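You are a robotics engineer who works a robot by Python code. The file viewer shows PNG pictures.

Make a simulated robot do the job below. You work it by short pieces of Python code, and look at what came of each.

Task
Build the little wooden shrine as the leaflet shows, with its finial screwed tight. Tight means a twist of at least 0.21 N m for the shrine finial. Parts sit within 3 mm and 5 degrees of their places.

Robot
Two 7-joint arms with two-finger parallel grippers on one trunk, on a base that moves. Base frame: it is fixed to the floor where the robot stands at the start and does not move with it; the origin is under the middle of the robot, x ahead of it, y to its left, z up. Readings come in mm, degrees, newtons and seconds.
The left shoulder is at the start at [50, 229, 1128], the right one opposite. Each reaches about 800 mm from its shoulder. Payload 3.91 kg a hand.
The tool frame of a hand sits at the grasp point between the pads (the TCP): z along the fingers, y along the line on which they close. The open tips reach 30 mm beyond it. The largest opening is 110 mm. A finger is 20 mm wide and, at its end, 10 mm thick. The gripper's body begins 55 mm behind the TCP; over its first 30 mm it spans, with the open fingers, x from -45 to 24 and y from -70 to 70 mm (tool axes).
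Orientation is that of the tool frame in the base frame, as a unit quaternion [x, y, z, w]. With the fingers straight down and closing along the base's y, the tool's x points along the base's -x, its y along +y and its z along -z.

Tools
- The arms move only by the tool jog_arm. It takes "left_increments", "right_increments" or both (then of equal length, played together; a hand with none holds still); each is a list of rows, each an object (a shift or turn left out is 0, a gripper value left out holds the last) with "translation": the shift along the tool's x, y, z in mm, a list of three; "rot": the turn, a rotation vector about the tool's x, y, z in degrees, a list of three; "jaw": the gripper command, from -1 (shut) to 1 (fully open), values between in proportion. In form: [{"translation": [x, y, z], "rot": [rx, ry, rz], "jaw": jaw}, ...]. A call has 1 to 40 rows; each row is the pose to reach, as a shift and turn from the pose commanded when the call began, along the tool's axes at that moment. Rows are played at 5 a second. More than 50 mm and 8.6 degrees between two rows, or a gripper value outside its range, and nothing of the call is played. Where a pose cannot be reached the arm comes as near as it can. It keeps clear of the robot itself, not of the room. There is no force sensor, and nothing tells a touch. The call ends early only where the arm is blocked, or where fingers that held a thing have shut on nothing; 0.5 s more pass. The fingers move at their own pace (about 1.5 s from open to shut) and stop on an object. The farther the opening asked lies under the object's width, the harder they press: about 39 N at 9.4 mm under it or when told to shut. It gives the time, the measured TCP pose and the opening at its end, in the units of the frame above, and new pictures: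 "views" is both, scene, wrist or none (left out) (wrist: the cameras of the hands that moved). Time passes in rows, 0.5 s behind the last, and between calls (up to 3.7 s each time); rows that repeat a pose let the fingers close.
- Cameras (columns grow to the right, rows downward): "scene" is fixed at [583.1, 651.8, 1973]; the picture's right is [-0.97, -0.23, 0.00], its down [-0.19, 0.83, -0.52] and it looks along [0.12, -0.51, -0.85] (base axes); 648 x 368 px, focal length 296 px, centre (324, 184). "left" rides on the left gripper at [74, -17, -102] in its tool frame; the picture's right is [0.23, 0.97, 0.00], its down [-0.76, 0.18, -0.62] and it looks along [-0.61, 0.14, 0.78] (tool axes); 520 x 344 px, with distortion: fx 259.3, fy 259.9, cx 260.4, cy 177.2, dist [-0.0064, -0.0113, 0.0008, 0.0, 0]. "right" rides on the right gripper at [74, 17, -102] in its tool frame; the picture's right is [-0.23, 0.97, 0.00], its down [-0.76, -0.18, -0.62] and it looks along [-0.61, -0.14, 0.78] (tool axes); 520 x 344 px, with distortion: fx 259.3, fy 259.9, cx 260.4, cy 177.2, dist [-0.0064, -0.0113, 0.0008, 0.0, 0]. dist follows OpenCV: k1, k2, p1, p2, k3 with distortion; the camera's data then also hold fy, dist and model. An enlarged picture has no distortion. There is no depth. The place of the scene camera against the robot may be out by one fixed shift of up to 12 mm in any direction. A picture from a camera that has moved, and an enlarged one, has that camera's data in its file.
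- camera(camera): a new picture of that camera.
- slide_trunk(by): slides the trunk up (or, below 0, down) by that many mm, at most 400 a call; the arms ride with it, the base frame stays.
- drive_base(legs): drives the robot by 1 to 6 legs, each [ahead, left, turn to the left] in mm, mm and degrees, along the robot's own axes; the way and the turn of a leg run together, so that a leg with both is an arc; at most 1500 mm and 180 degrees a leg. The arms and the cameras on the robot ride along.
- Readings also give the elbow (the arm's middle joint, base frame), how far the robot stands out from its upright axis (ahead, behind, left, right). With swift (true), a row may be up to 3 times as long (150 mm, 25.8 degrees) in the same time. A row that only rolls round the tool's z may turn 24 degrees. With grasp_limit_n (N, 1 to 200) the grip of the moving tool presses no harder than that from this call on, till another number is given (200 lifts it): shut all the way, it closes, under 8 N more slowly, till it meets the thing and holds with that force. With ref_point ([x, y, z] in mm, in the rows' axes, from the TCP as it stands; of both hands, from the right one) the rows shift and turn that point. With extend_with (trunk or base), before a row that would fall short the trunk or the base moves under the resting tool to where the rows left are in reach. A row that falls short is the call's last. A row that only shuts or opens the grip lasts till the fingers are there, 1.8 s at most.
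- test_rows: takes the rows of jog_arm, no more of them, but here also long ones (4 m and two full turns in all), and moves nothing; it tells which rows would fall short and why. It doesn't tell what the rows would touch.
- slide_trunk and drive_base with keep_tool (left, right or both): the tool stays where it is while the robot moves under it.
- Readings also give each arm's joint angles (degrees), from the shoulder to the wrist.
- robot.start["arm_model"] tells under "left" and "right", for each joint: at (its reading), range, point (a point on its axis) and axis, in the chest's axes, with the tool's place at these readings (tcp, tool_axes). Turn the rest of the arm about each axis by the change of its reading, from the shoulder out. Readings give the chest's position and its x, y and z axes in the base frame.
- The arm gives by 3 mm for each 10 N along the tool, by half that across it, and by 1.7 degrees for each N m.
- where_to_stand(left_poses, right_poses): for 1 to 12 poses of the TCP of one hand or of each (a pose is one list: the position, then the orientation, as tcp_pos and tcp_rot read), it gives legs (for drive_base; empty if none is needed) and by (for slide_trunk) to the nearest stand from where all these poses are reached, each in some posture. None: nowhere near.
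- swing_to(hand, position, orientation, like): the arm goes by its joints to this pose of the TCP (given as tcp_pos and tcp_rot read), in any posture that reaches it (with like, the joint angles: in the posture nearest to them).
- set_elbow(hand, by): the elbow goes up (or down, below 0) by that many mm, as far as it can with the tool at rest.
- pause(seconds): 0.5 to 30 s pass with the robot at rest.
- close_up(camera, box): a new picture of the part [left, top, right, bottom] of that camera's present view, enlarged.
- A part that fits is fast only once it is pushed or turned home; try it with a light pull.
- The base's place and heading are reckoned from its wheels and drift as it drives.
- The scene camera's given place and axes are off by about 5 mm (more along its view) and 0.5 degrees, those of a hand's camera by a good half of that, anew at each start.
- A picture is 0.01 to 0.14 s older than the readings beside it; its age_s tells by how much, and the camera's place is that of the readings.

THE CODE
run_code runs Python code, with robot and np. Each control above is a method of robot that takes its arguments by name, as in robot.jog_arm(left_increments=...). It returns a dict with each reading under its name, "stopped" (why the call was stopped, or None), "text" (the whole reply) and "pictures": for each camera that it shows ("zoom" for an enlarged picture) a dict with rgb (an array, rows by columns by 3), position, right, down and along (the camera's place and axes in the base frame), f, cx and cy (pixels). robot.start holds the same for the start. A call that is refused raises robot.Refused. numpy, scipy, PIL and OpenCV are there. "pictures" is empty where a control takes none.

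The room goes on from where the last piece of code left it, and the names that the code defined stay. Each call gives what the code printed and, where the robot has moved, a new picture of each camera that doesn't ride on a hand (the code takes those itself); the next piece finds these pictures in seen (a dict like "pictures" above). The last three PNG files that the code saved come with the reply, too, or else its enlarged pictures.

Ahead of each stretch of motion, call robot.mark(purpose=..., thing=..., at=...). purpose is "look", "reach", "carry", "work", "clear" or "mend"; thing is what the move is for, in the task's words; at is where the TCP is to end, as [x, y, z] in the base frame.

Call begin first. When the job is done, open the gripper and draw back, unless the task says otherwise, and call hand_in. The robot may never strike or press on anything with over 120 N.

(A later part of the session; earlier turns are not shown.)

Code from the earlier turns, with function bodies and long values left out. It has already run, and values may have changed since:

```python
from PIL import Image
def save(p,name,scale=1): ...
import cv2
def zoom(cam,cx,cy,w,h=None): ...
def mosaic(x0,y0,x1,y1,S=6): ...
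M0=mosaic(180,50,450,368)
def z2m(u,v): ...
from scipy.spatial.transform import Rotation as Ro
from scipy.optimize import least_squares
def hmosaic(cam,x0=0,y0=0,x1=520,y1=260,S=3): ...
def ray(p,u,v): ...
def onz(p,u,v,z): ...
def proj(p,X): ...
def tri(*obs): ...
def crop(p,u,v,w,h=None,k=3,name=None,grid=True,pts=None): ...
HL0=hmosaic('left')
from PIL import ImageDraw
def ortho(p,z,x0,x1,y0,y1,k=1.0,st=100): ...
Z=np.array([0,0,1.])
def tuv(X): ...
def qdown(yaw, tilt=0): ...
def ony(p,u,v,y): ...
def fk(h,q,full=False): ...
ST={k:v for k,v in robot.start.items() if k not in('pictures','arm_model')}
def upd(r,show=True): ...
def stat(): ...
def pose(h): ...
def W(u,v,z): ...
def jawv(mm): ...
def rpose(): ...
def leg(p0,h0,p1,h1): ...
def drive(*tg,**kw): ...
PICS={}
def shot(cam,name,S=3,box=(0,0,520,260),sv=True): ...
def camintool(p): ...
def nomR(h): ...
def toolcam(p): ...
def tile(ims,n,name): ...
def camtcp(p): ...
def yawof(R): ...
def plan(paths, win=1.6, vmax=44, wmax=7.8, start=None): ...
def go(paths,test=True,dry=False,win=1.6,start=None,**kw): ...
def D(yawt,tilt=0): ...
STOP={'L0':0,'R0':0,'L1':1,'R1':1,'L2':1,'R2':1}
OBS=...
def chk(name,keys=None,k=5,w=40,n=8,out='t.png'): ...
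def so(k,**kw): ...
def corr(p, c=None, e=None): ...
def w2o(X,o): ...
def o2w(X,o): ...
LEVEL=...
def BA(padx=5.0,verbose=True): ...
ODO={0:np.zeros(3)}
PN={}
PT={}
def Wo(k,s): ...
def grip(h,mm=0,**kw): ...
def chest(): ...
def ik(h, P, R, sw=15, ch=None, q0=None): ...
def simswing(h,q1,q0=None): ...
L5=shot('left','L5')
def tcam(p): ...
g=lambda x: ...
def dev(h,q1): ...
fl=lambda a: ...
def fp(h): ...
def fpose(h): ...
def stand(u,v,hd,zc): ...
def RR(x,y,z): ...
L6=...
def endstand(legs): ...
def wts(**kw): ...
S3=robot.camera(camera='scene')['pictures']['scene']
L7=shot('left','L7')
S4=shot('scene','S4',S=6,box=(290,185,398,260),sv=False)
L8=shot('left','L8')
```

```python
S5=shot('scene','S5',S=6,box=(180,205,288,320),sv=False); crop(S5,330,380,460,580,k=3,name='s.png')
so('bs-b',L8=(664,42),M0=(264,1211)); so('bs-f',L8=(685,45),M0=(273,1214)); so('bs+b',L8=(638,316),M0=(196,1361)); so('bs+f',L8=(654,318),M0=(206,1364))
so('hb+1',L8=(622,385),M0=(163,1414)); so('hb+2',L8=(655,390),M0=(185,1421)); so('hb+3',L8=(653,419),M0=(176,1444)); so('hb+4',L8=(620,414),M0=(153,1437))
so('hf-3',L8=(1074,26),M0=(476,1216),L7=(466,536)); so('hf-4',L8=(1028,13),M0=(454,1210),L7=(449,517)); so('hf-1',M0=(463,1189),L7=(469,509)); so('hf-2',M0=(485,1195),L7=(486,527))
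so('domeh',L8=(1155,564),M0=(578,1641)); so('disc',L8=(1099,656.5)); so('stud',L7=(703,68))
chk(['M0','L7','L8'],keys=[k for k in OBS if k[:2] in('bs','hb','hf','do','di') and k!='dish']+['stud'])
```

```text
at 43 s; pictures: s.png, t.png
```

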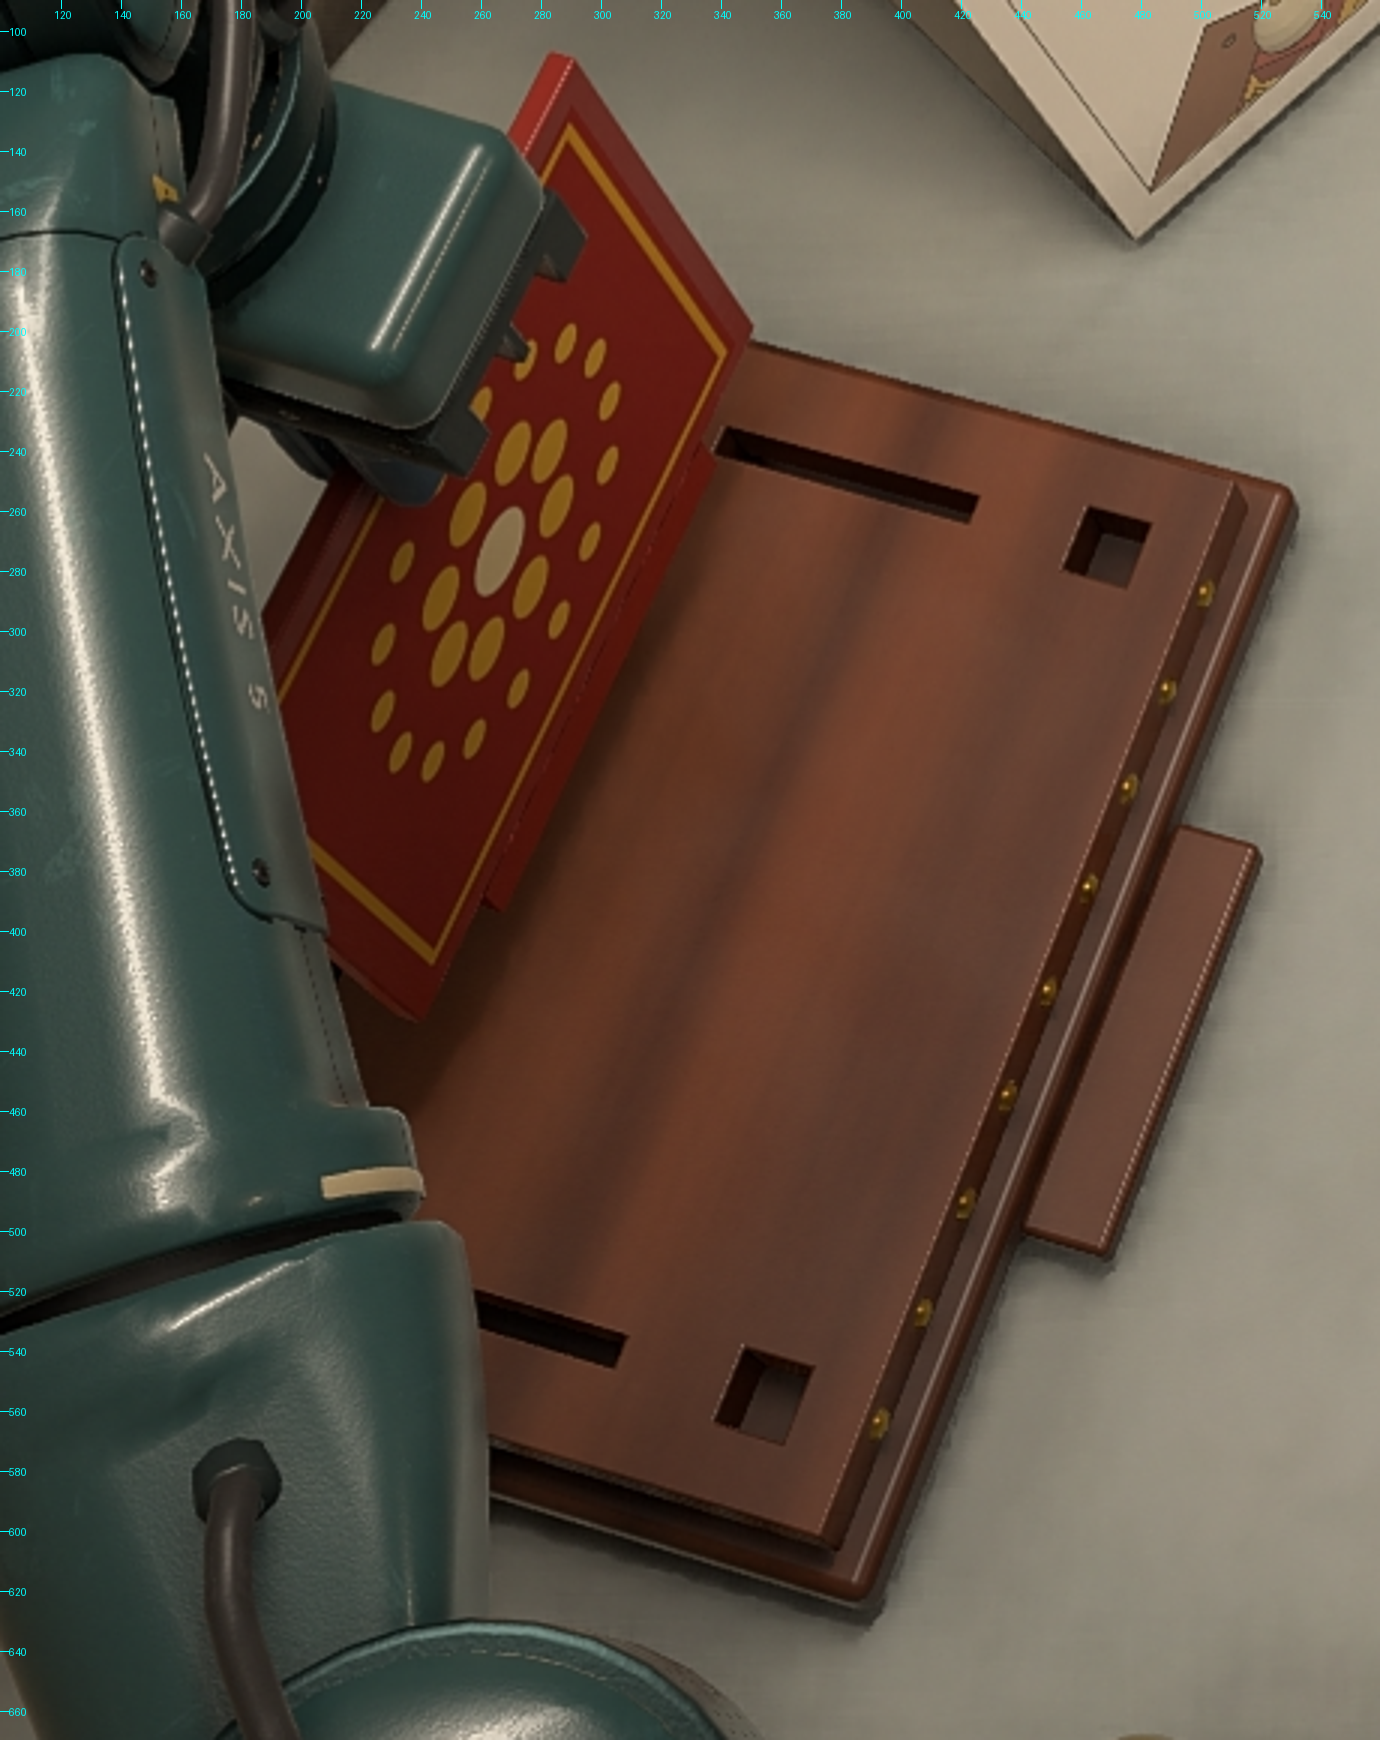

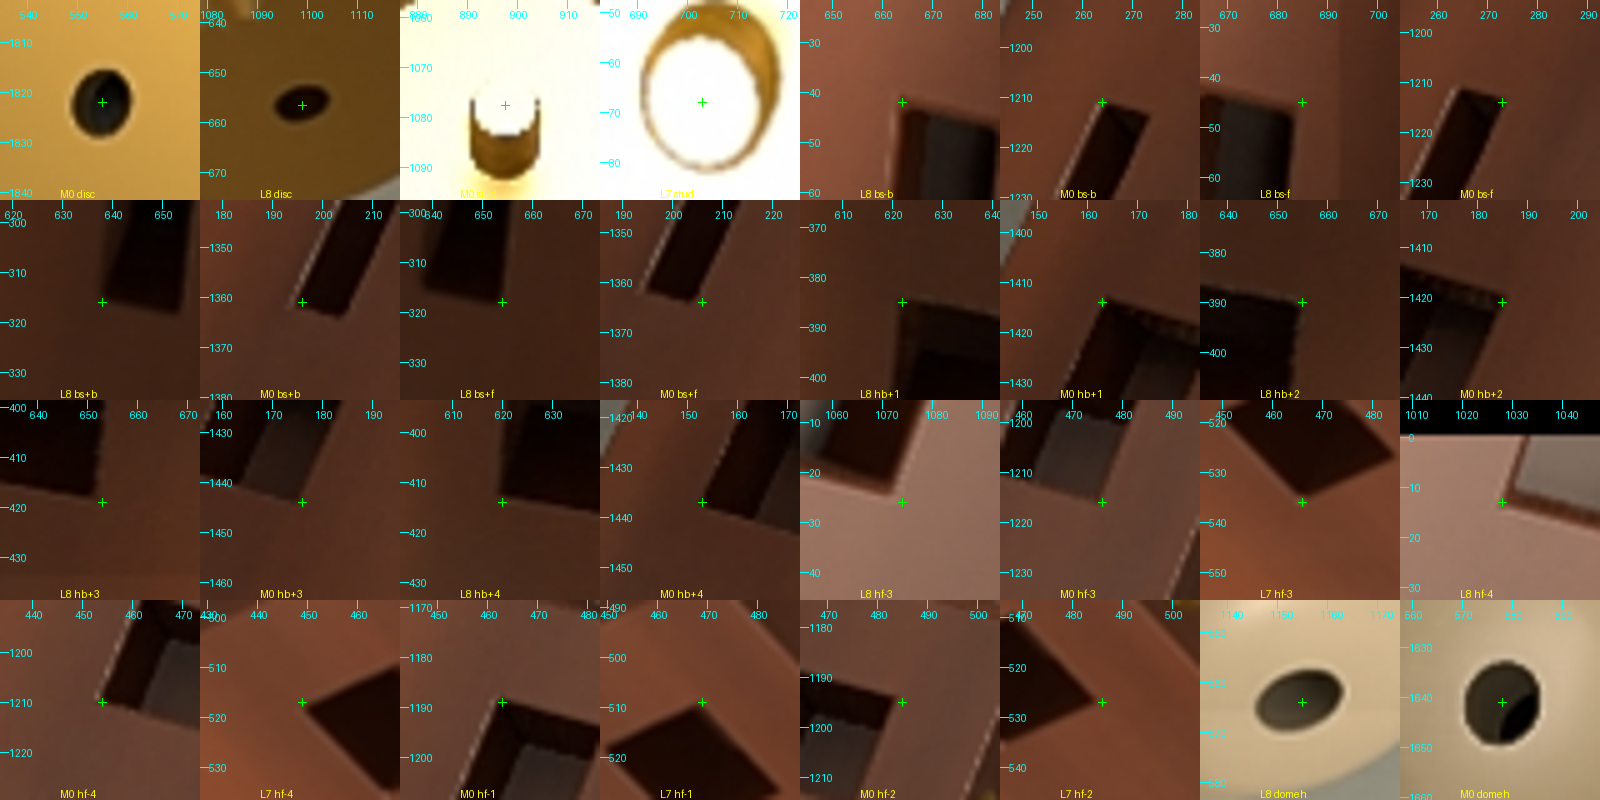

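```python
so('bs-b',L8=(663.5,43),M0=(263.7,1210.5)); so('bs-f',L8=(684,46.5),M0=(273.6,1213.4)); so('bs+b',L8=(637.7,315.5),M0=(195,1361.7)); so('bs+f',L8=(653.6,318.5),M0=(204,1364.6))
so('hb+1',L8=(622,385),M0=(163.3,1413.5)); so('hb+2',L8=(654.3,390.3),M0=(185,1420)); so('hb+3',L8=(651.5,418.3),M0=(175.7,1444.3)); so('hb+4',L8=(619.3,413),M0=(153,1438))
so('hf-3',L8=(1072.3,25),M0=(475.3,1216),L7=(485,526.7)); so('hf-4',L8=(1028.3,13.3),M0=(453.3,1209.6),L7=(465.5,535.3)); so('hf-1',M0=(462,1188),L7=(449,517.5)); so('hf-2',M0=(484,1194),L7=(468.5,509.3))
so('domeh',L8=(1154.4,563.5),M0=(578,1641.2)); so('disc',L8=(1099,656.3)); so('stud',L7=(702.7,67.6))
LEVEL.append([k for k in OBS if k[:2] in('bs','hb','hf')])
BA(padx=1.0)
for k in LEVEL[-1]+['domeh']: print(k,PT[k],Wo(k,3))
ZB=PT['bs-b'][2]
ortho(corr(M0),ZB,870,1100,290,560,5,st=20).save('o.png')
```

```text
L0 rms 0.17 [] [ 0.01 -0.08 -0.04 -0.02  0.   -0.04]
L1 rms 0.42 [] [-0.03 -0.18 -0.26 -0.01  0.03 -0.1 ]
L2 rms 0.34 [] [ 0.05 -0.05  0.72  0.03  0.02  0.04]
L3 rms 0.34 [] [-0.02  0.1  -0.26 -0.02 -0.03  0.  ]
L5 rms 0.30 [] [-0.19  0.05  0.02  0.02  0.05  0.03]
L7 rms 0.31 [] [-0.07  0.01  0.08  0.02 -0.01  0.02]
L8 rms 0.23 [] [ 0.07 -0.02 -0.08 -0.01 -0.01 -0.01]
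M0 rms 0.35 [] None
R0 rms 0.38 [] [-0.    0.09  0.15 -0.03  0.02  0.06]
R1 rms 0.29 [] [ 0.16 -0.07  0.08  0.   -0.05 -0.05]
R3 rms 0.43 [] [ 0.37 -0.18 -0.13 -0.03 -0.1  -0.  ]
R4 rms 0.30 [] [-0.31  0.4  -0.04  0.04  0.03 -0.04]
{'left': array([-5.67, -0.27,  2.33,  0.1 , -0.04, -0.05]), 'right': array([-2.43, -0.55, -0.93, -0.13, -0.13, -0.08]), 'scene': array([-1.37, -4.13,  0.69,  0.14, -0.22, -0.1 ])} 
pad [ 0.71  9.6  29.84  0.48] 
sd [0.35 0.25 1.2  0.06 0.08 0.06 0.38 0.31 1.21 0.08 0.1  0.07 2.55 2.23 2.44 0.1  0.11 0.07 0.54 0.1  0.93 0.4 ] 
odo {0: array([0., 0., 0.]), 1: array([1.06, 3.53, 0.57]), 3: array([12.31, 17.38,  1.71])}
bs-b [1059.22  366.19  834.22] [1054.29  394.96  834.22]
bs-f [1052.13  366.14  834.19] [1047.2   394.7   834.19]
bs+b [1062.94  467.48  834.18] [1054.99  496.31  834.18]
bs+f [1056.3   467.78  834.18] [1048.34  496.42  834.18]
hb+1 [1068.46  501.73  834.24] [1059.48  530.72  834.24]
hb+2 [1053.79  502.11  834.2 ] [1044.81  530.66  834.2 ]
hb+3 [1053.86  516.92  834.19] [1044.44  545.47  834.19]
hb+4 [1068.93  516.62  834.2 ] [1059.51  545.62  834.2 ]
hf-3 [921.81 337.84 834.23] [917.79 362.53 834.23]
hf-4 [937.61 337.15 834.15] [933.6  362.3  834.15]
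hf-1 [936.65 321.89 834.16] [933.1  347.02 834.16]
hf-2 [921.37 322.66 834.22] [917.8  347.34 834.22]
domeh [778.07 565.68 828.41] [767.31 585.97 828.41]
at 43 s; pictures: o.png
```

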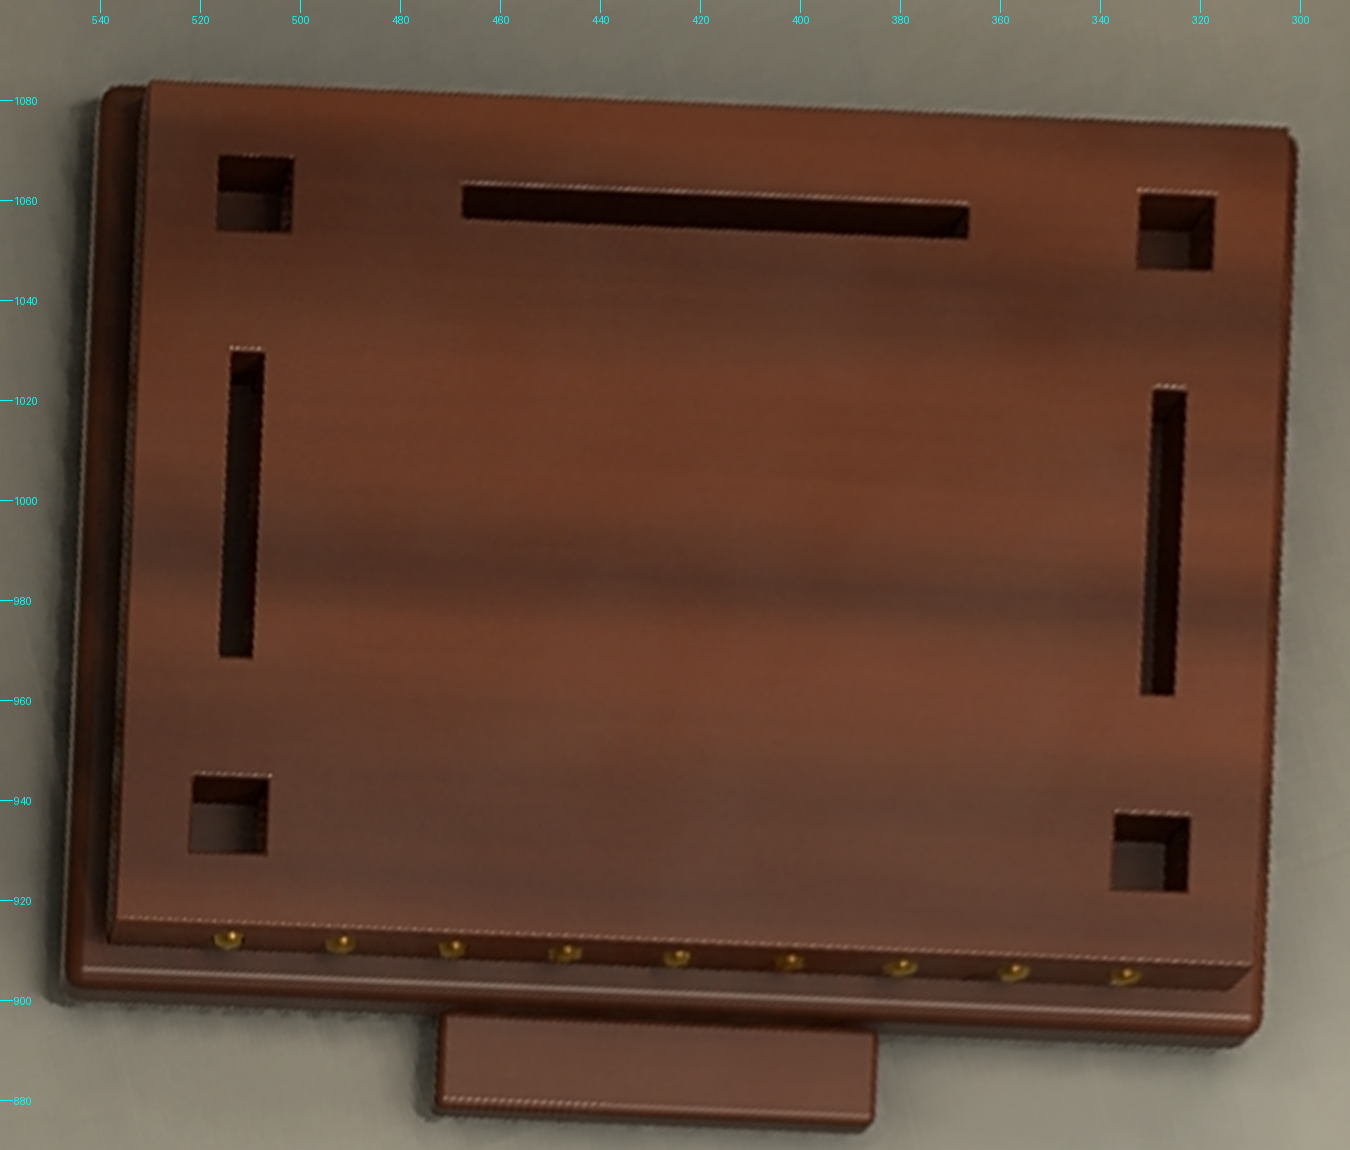

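```python
from scipy.ndimage import map_coordinates, gaussian_filter
def toolworld(n):
    p=PICS[n]; q=corr(p,e=PN.get(n)); t=tcam(p)
    Rw=np.array([q['right'],q['down'],q['along']]).T; Rt=np.array([t['right'],t['down'],t['along']]).T
    R=Rw@Rt.T; P=q['position']-R@t['position']; o=ODO[STOP[n]]
    return o2w(P,o),Ro.from_euler('z',-o[2],degrees=True)*Ro.from_matrix(R)
def panel_pts(w,h,tw,td,th):
    # origin: middle of the shoulder line; tool-like axes (z down, +y front, +x toward the camera)
    return dict(tpf=(-w,th,-h),tpb=(-w,-th,-h),tmf=(w,th,-h),tmb=(w,-th,-h),bpf=(-w,th,0),bmf=(w,th,0),tabp=(-tw,th,td),tabp0=(-tw,th,0),tabm=(tw,th,td),tabm0=(tw,th,0),dot=(0,th+.3,-h/2),dotb=(0,-th-.3,-h/2),tabmb=(tw,-th,td))
o4=dict(tpf=(141.7,262),tpb=(136.7,254.5),tmf=(369.3,117),tmb=(364.3,111),bpf=(149.7,352),bmf=(352.8,219.5),tabp=(186.7,336.3),tabp0=(186,328),tabm=(318,249),tabm0=(318.7,242.3),dot=(256.5,240))
o5=dict(tmf=(290.5,108.5),bmf=(350.5,198.3),bpf=(239,430),tabp=(265.7,393.5),tabm=(338,243),dot=(265.8,273.3))
for p,o,n in ((S4,o4,'L7'),(S5,o5,'L8')):
    P,R=toolworld(n); q=corr(p); 
    for k,uv in o.items():
        a,d=ray(q,*uv); a=R.inv().apply(a-P); d=R.inv().apply(d); print(n,k,a+d*(2.8-a[1])/d[1])
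z8=shot('left','L8z',S=6,box=(230,0,330,130),sv=False); crop(z8,240,200,400,400,k=3,name='a.png');crop(z8,200,560,400,400,k=3,name='b.png')
```

```text
L7 tpf [-76.16   2.8   21.26]
L7 tpb [-78.81   2.8    7.53]
L7 tmf [76.89  2.8  19.21]
L7 tmb [72.22  2.8   6.89]
L7 bpf [-75.7   2.8 160.9]
L7 bmf [ 77.54   2.8  159.8 ]
L7 tabp [-48.86   2.8  174.88]
L7 tabp0 [-49.19   2.8  160.18]
L7 tabm [ 51.17   2.8  171.69]
L7 tabm0 [ 51.01   2.8  160.93]
L7 dot [ 1.42  2.8  92.82]
L8 tmf [76.57  2.8  19.08]
L8 bmf [ 76.84   2.8  160.22]
L8 bpf [-76.78   2.8  159.87]
L8 tabp [-50.16   2.8  173.25]
L8 tabm [ 50.68   2.8  173.91]
L8 dot [ 0.34  2.8  92.02]
at 43 s; pictures: a.png, b.png
```

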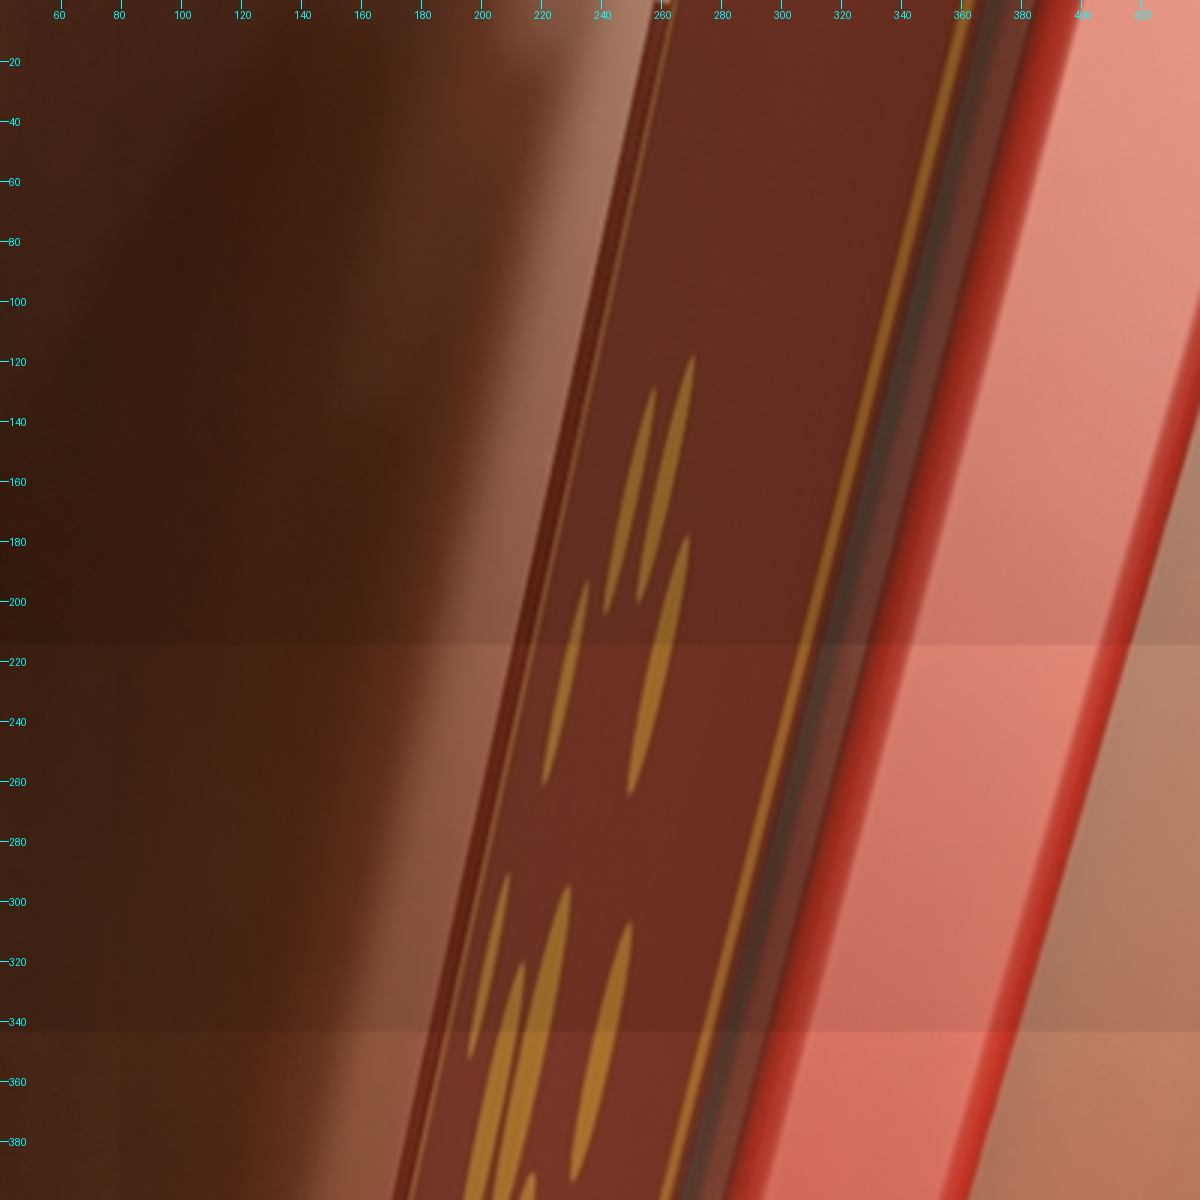

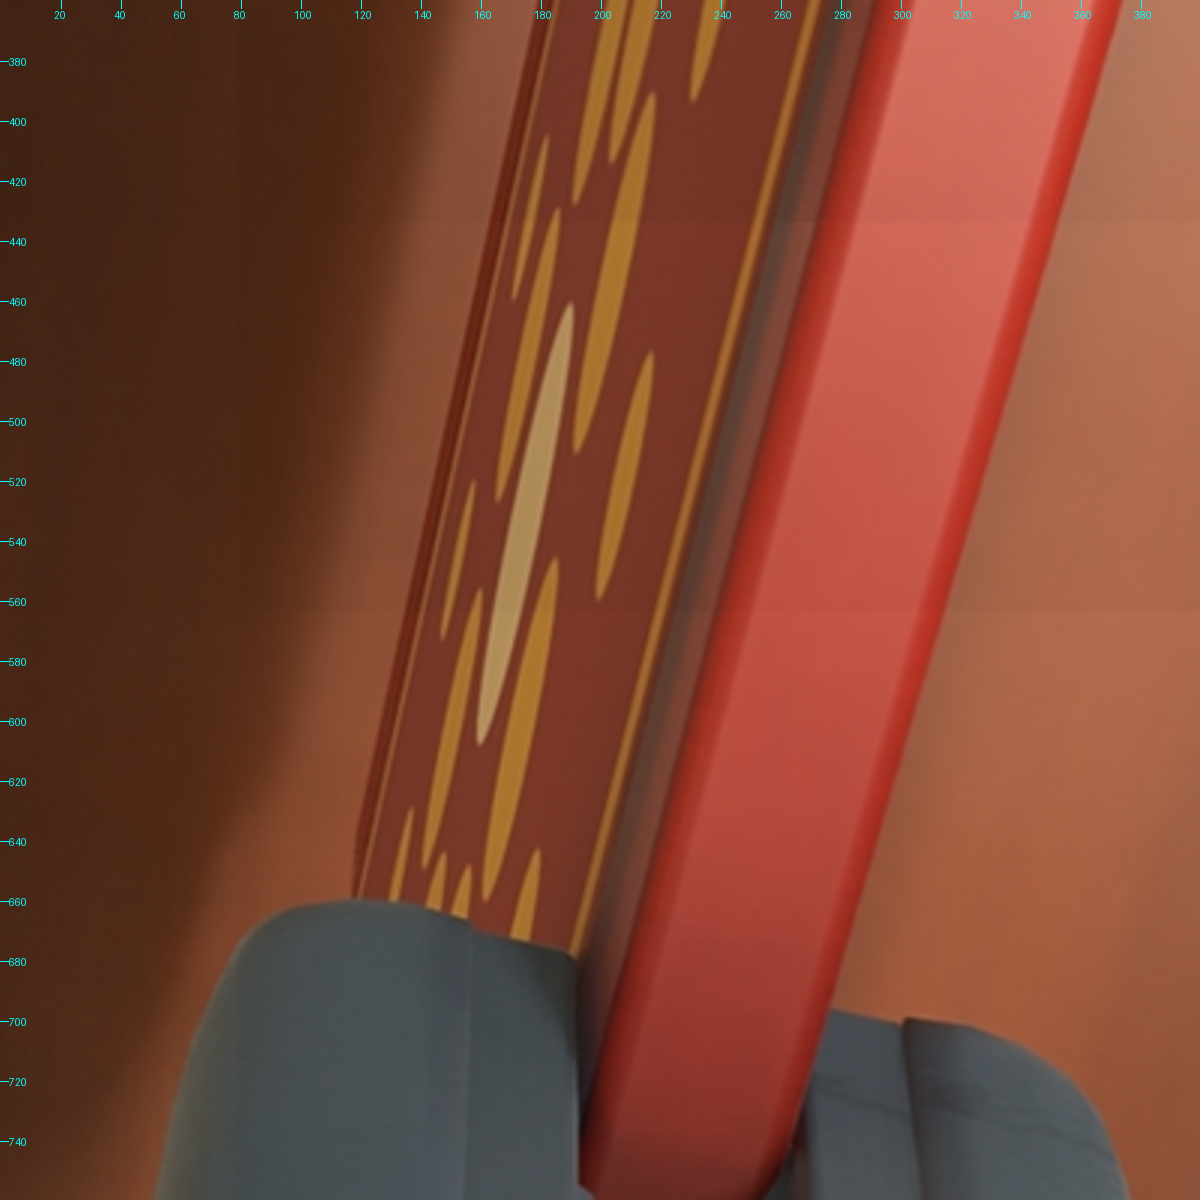

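```python
t8=tcam(z8)
print(onz(t8,256.5,0,173.7),onz(t8,117.3,639,173.7),onz(t8,170,400,173.7))
print('top',onz(t8,440,138,20),onz(t8,276,695,20),onz(t8,384,0,20),onz(t8,192,745,20))
def rect(a,b,ha,hb,z=0,pol=1):
    c=[(a-ha,b-hb,z),(a+ha,b-hb,z),(a+ha,b+hb,z),(a-ha,b+hb,z)]
    return [(np.array(c[i],float),np.array(c[(i+1)%4],float),pol) for i in range(4)]
HA,HB=62.2,92.2
BASE={'b+':rect(HA,HB,7.6,7.6),'b-':rect(HA,-HB,7.6,7.6),'f+':rect(-HA,HB,7.6,7.6),'f-':rect(-HA,-HB,7.6,7.6),'bs':rect(HA,0,3.5,50.7),'s+':rect(0,HB,30.7,3.5),'s-':rect(0,-HB,30.7,3.5),'top':rect(0,0,84,114,pol=0)}
def TR(x):
    return np.array(x[:3]),Ro.from_euler('z',x[5],degrees=True)*Ro.from_rotvec([x[3],x[4],0],degrees=True)
def box(x0,x1,y0,y1,z0,z1): return np.array([(x,y,z) for x in(x0,x1) for y in(y0,y1) for z in(z0,z1)],float)
def occl(p,held=(),world=()):
    m=np.zeros(p['rgb'].shape[:2],np.uint8)
    def add(q,b):
        b=np.array([a+(c-a)*s for a in b for c in b for s in (0,.2,.4)])
        b=b[(b-q['position'])@q['along']>8]
        if len(b)>2: cv2.fillConvexPoly(m,cv2.convexHull(np.clip(proj(q,b),-20000,20000).astype(np.int32)),1)
    if p['cam']!='scene':
        t=tcam(p); gp=p['st'][p['cam']+'_finger_gap']/2
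        for s in(1,-1):
            add(t,box(-11,12,s*gp,s*(gp+12),-55,31)); add(t,box(-12,13,s*gp,s*(gp+16),-55,3))
        for b in held: add(t,b)
        k=p['f']/777.9; poly=np.array([(0,660),(150,520),(1430,730),(1560,850),(1560,1100),(0,1100)],float)
        if p['cam']=='right': poly=np.array([(1560,690),(1390,520),(185,720),(0,900),(0,1100),(1560,1100)],float)
        cv2.fillPoly(m,[((poly-[781.2,531.6])*k+[p['cx'],p['cy']]).astype(np.int32)],1)
    for b in world: add(corr(p),b)
    return cv2.dilate(m,np.ones((9,9),np.uint8))
def efit(p,segs,x0,sig=(20,20,0.6,.12,.12,3),mask=None,rng=(12,6,3,2.5),q=None,name=None,step=1.5,thr=0.03):
    q=q or corr(p); I=np.log(gaussian_filter(p['rgb'].astype(np.float32),(0.8,0.8,0))+12); H,Wd=I.shape[:2]
    A=[];N=[];PO=[];TG=[]
    for a,b,pol in segs:
        L=np.linalg.norm(b-a); d=(b-a)/L; mg=min(1.2,L/2)
        for s in np.linspace(mg,L-mg,int(np.clip(L/step,1,40))): A.append(a+d*s); TG.append(d); N.append(np.cross(d,Z)); PO.append(pol)
    A,N,PO,TG=map(np.array,(A,N,PO,TG)); x=np.array(x0,float); x0=x.copy()
    def pr(x,Y): t,R=TR(x); return proj(q,R.apply(Y)+t)
    for r in rng:
        u=pr(x,A); tg=pr(x,A+TG*.1)-u; n=np.stack([tg[:,1],-tg[:,0]],1); n/=np.linalg.norm(n,axis=1)[:,None]
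        sg=np.sign(((pr(x,A+N*.1)-u)*n).sum(1)); sg[sg==0]=1; n*=sg[:,None]
        ok=(u[:,0]>3)&(u[:,0]<Wd-4)&(u[:,1]>3)&(u[:,1]<H-4)
        if mask is not None: ok&=mask[np.clip(u[:,1],0,H-1).astype(int),np.clip(u[:,0],0,Wd-1).astype(int)]==0
        s=np.arange(-r,r+.01,.25); pts=u[:,None]+n[:,None]*s[None,:,None]
        G=np.stack([np.gradient(map_coordinates(I[...,c],[pts[...,1],pts[...,0]],order=3,prefilter=False,mode='nearest'),.25,axis=1) for c in range(3)],-1)
        G=np.where(PO[:,None]==0,np.abs(G).mean(-1),G.mean(-1)*PO[:,None])
        j=(G*(1-.3*(s/r)**2)).argmax(1); ok&=(G[np.arange(len(j)),j]>thr)&(j>0)&(j<len(s)-1); tgt=u+n*s[j][:,None]
        f=lambda x: np.r_[((pr(x,A[ok])-tgt[ok])*n[ok]).sum(1),np.repeat((x-x0)/np.array(sig)*.4,20)]
        sol=least_squares(f,x,loss='cauchy',f_scale=max(.7,r/5)); x=sol.x
    e=f(x)[:ok.sum()]
    print('fit',x,'n',ok.sum(),'med %.2f'%np.median(np.abs(e)))
    if name:
        u=pr(x,A); lo=np.maximum(u[ok].min(0)-30,0).astype(int); hi=np.minimum(u[ok].max(0)+30,[Wd,H]).astype(int); k=min(3,1300/(hi-lo).max())
        im=Image.fromarray(p['rgb']).crop((*lo,*hi)).resize(tuple(((hi-lo)*k).astype(int)),Image.BICUBIC); d=ImageDraw.Draw(im)
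        for uu,o in zip((u+.5-lo)*k,ok): d.ellipse([uu[0]-1,uu[1]-1,uu[0]+.5,uu[1]+.5],fill=(0,255,0) if o else (0,120,255))
        im.save(name)
    return x
def segs(*ks): return sum([BASE[k] for k in (ks or BASE)],[])
BW=efit(M0,segs(),[995.2,419.5,834.2,0,0,-2.35],name='a.png',rng=(4,2.5,2))
PANEL=[box(-77,77,-3,3,20,160),box(-50,50,-3,3,160,174)]
B=efit(L8,segs(),[*w2o(BW[:3],ODO[3]),0,0,BW[5]+ODO[3][2]],mask=occl(L8,PANEL),name='b.png')
```

```text
[ 50.77  -2.88 173.7 ] [-49.59  -2.73 173.7 ] [ -6.29  -2.69 173.7 ]
top [55.89  2.83 20.  ] [14.74  2.78 20.  ] [62.33 -3.16 20.  ] [ 8.71 -2.94 20.  ]
fit [995.31 419.53 834.12   0.01  -0.02  -2.38] n 547 med 0.26
fit [988.97 446.29 834.55   0.02   0.01  -0.64] n 216 med 0.27
at 43 s; pictures: a.png, b.png
```

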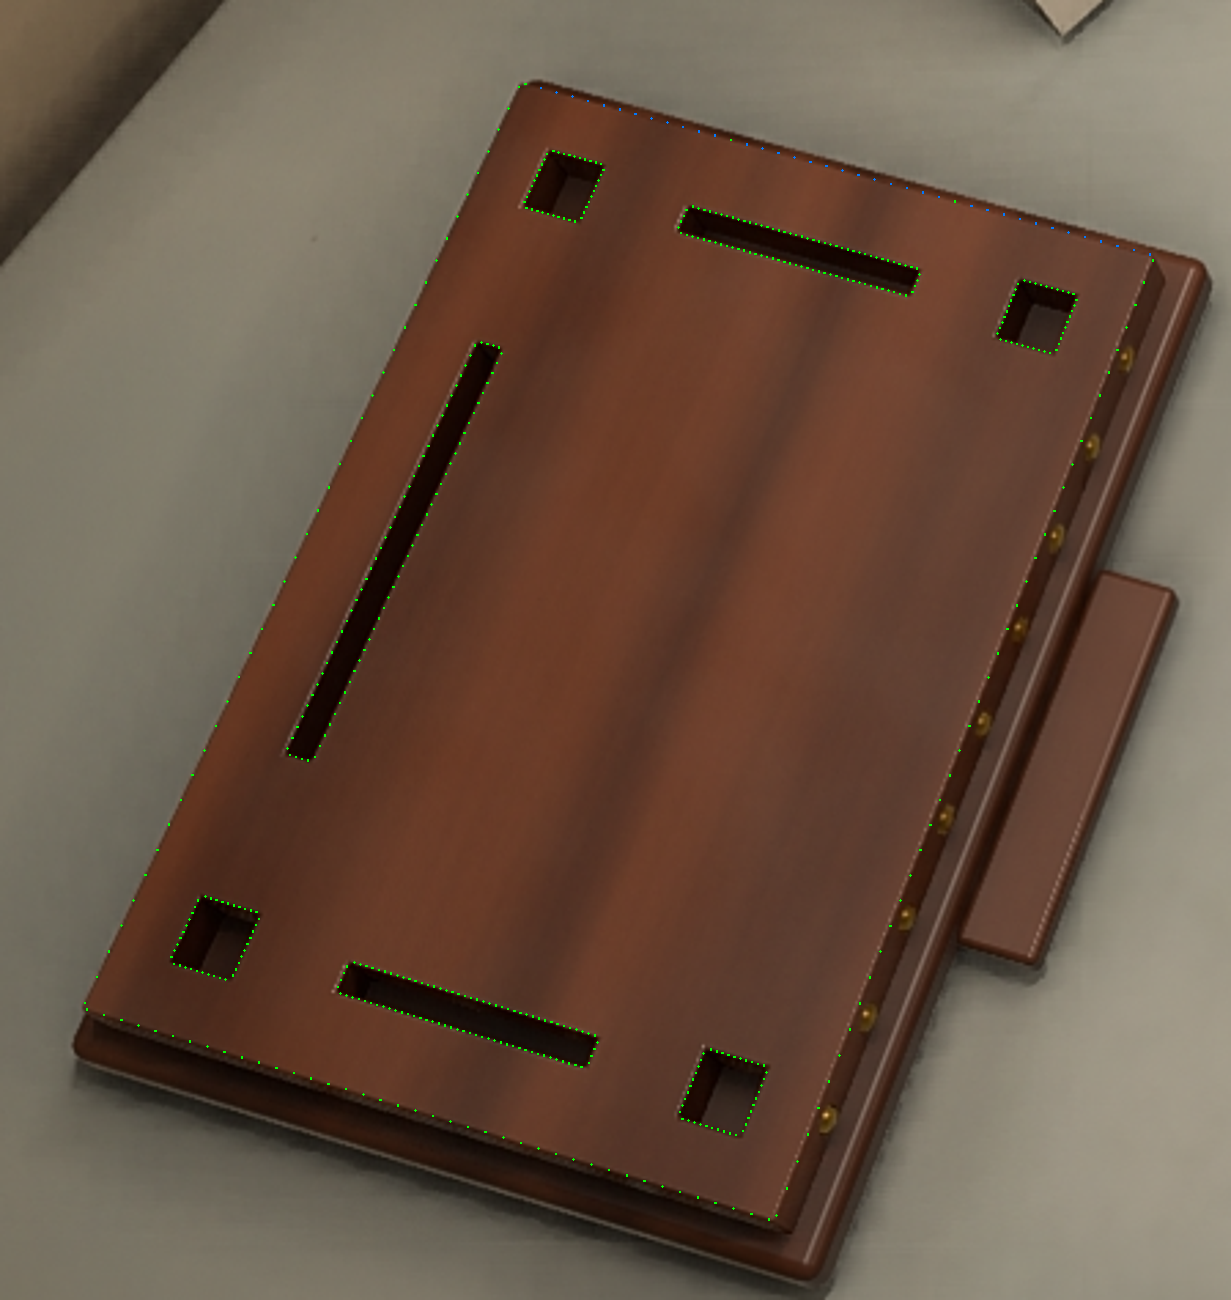

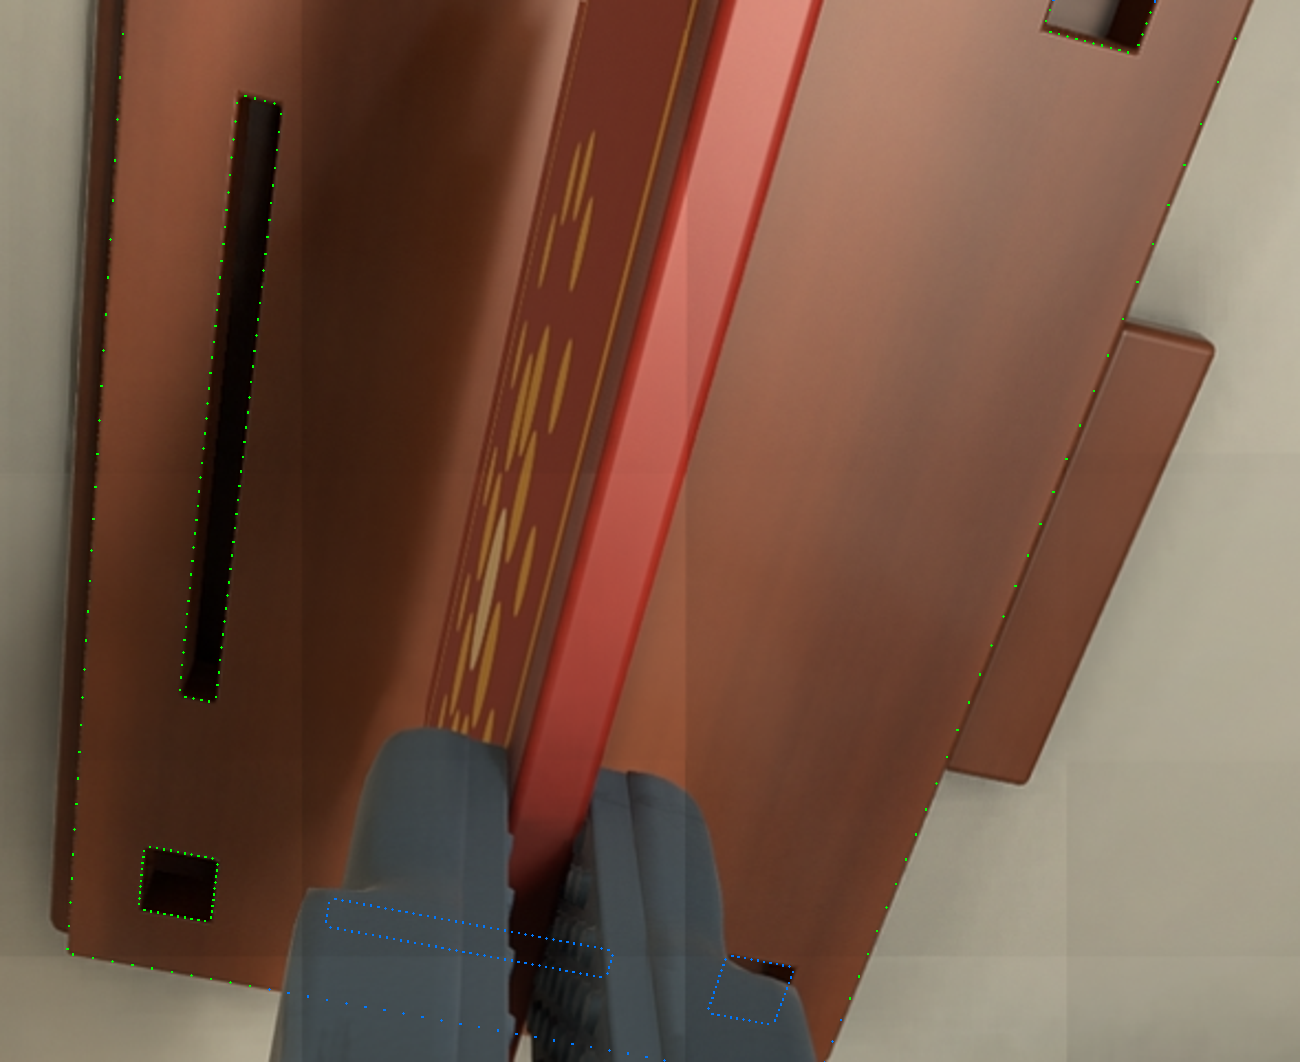

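```python
def target(B,loc,ryaw,tip,Rin=None):
    t,Rb=TR([*B[:3],0,0,B[5]]); R=qdown(B[5]+ryaw)
    if Rin is not None: R=R*Rin.inv()
    return t+Rb.apply(loc)-R.apply(tip),R
def err(p,B,loc,ryaw,tip,Rin=None):
    P,R=camtcp(p); t,Rb=TR(B); Rp=R if Rin is None else R*Rin
    e=Rb.inv().apply(P+R.apply(tip)-t)-loc
    print('tip error (a,b,z)',e,'yaw err %.2f'%((yawof(Rp)-B[5]-ryaw+180)%360-180),'tilt',np.degrees(Rp.as_matrix()[:2,2])); return e
tip=np.array([0.6,0.1,173.7])
P,R=target(B,[HA,0,4],90,tip)
go({'left':[dict(P=P+[0,0,10],R=R,jaw=0,v=25),dict(P=P,v=8)]},start={'left':camtcp(L8)})
L9=shot('left','L9',sv=False); B=efit(L9,segs(),B,mask=occl(L9,PANEL+[box(-52,52,-5,5,170,180)]),name='b.png'); err(L9,B,[HA,0,0],90,tip)
z9=shot('left','z',S=6,box=(230,0,330,130))
```

```text
rows 5
t 44.0 stopped None robot [337.5, 448.2, -41.1] uv [ 193.16  530.32 1126.2 ] out [627.0, 295.0, 532.0, 541.0]
  left [1052.6  446.  1012.4] uv [875.18 735.49] yaw 89.35 zdir(deg) [-0.24  0.08] gap 4.8 q [103.5, 54.5, -98.9, 59.6, -84.2, 96.0, -44.9] elb uv [ 604.    862.23 1169.7 ]
  right [ 464.2   68.8 1011.2] uv [423.52 202.1 ] yaw -41.69 zdir(deg) [0. 0.] gap 5.1 q [112.1, 57.5, -98.8, 127.8, -74.7, 90.7, -110.0] elb uv [ 201.24    2.83 1192.6 ]
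fit [988.77 445.15 834.64   0.01   0.01  -0.67] n 112 med 0.25
tip error (a,b,z) [-0.03  1.19  3.39] yaw err -0.14 tilt [-0.16  0.06]
at 44 s; pictures: scene, b.png, z.png
```

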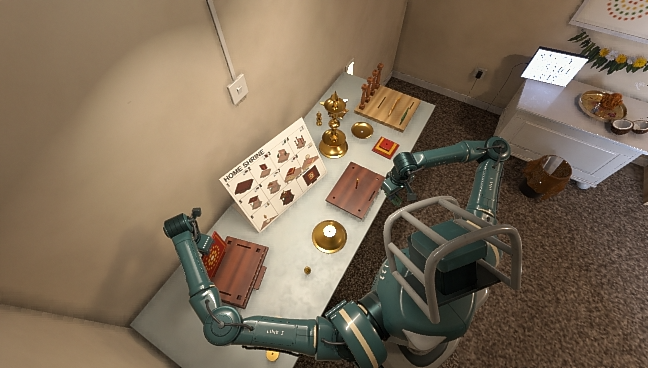

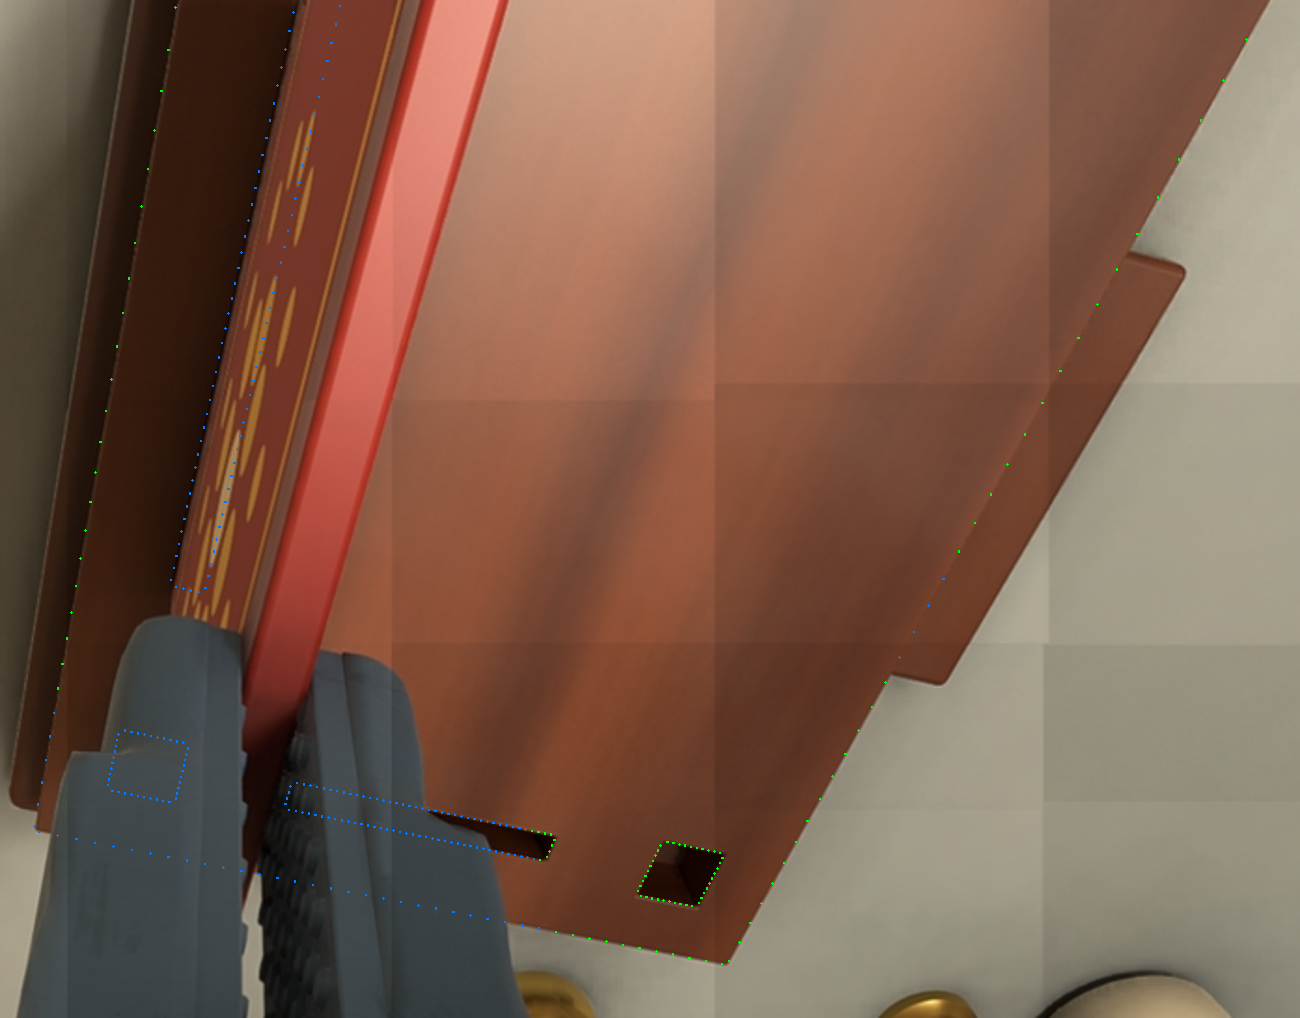

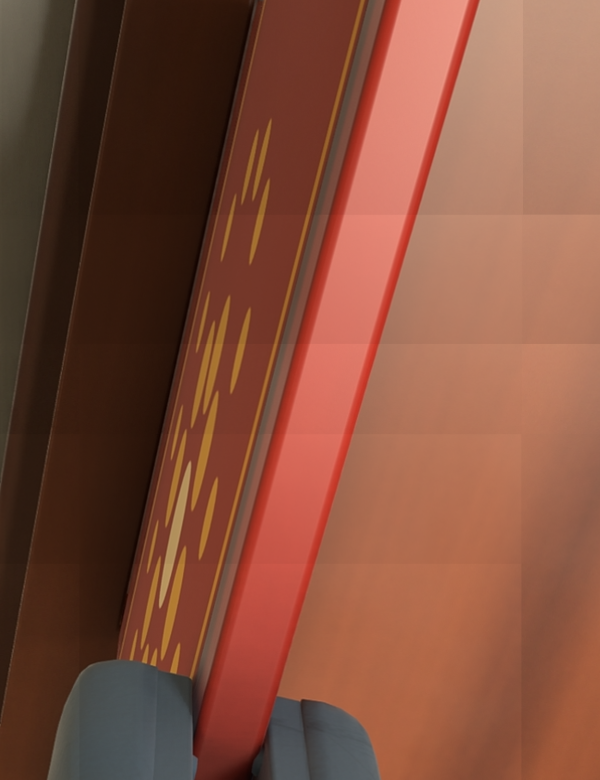

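```python
def rel(h,ds,jaw=0,B=None,dyaw=None,**kw):
    # ds: list of cumulative shifts in the shrine's (or world) axes, one a row
    P,R=fpose(h); Rb=Ro.from_euler('z',B[5] if B is not None else 0,degrees=True); rows=[]
    for i,d in enumerate(ds):
        row={'translation':fl(R.inv().apply(Rb.apply(d[:3])))}
        if len(d)>3: row['rot']=fl(R.inv().apply(Rb.apply([0,0,d[3]] if len(d)==4 else d[3:6])))
        j=jaw[i] if isinstance(jaw,list) else jaw
        if j is not None: row['jaw']=jawv(j)
        rows.append(row)
    r=robot.jog_arm(**{h+'_increments':rows},**kw); upd(r,False); print('t',ST['clock'],'stopped',ST['stopped'],'gap',ST[h+'_finger_gap']); return fp(h)
rel('left',[(0.1,-1.2,-1,.14),(0.1,-1.2,-3,.14),(0.1,-1.2,-5.5,.14),(0.1,-1.2,-8,.14)],B=B)
L10=shot('left','L10',sv=False); B=efit(L10,segs(),B,mask=occl(L10,PANEL+[box(-52,52,-5,5,170,180)])); err(L10,B,[HA,0,0],90,tip)
z10=shot('left','z',S=6,box=(230,0,330,130))
S6=shot('scene','S6',S=6,box=(180,205,288,320),sv=False); crop(S6,240,330,240,360,k=4,name='s.png')
```

```text
t 45.2 stopped None gap 4.8
left P [1051.75  445.56 1003.4 ] uv [874.5  734.81] yaw 89.75 tilt [-0.22 -0.08]
fit [988.12 445.91 835.75   0.01   0.03  -0.64] n 112 med 0.24
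tip error (a,b,z) [-0.1  -0.24 -4.93] yaw err 0.34 tilt [-0.16 -0.04]
at 45 s; pictures: scene, z.png, s.png
```

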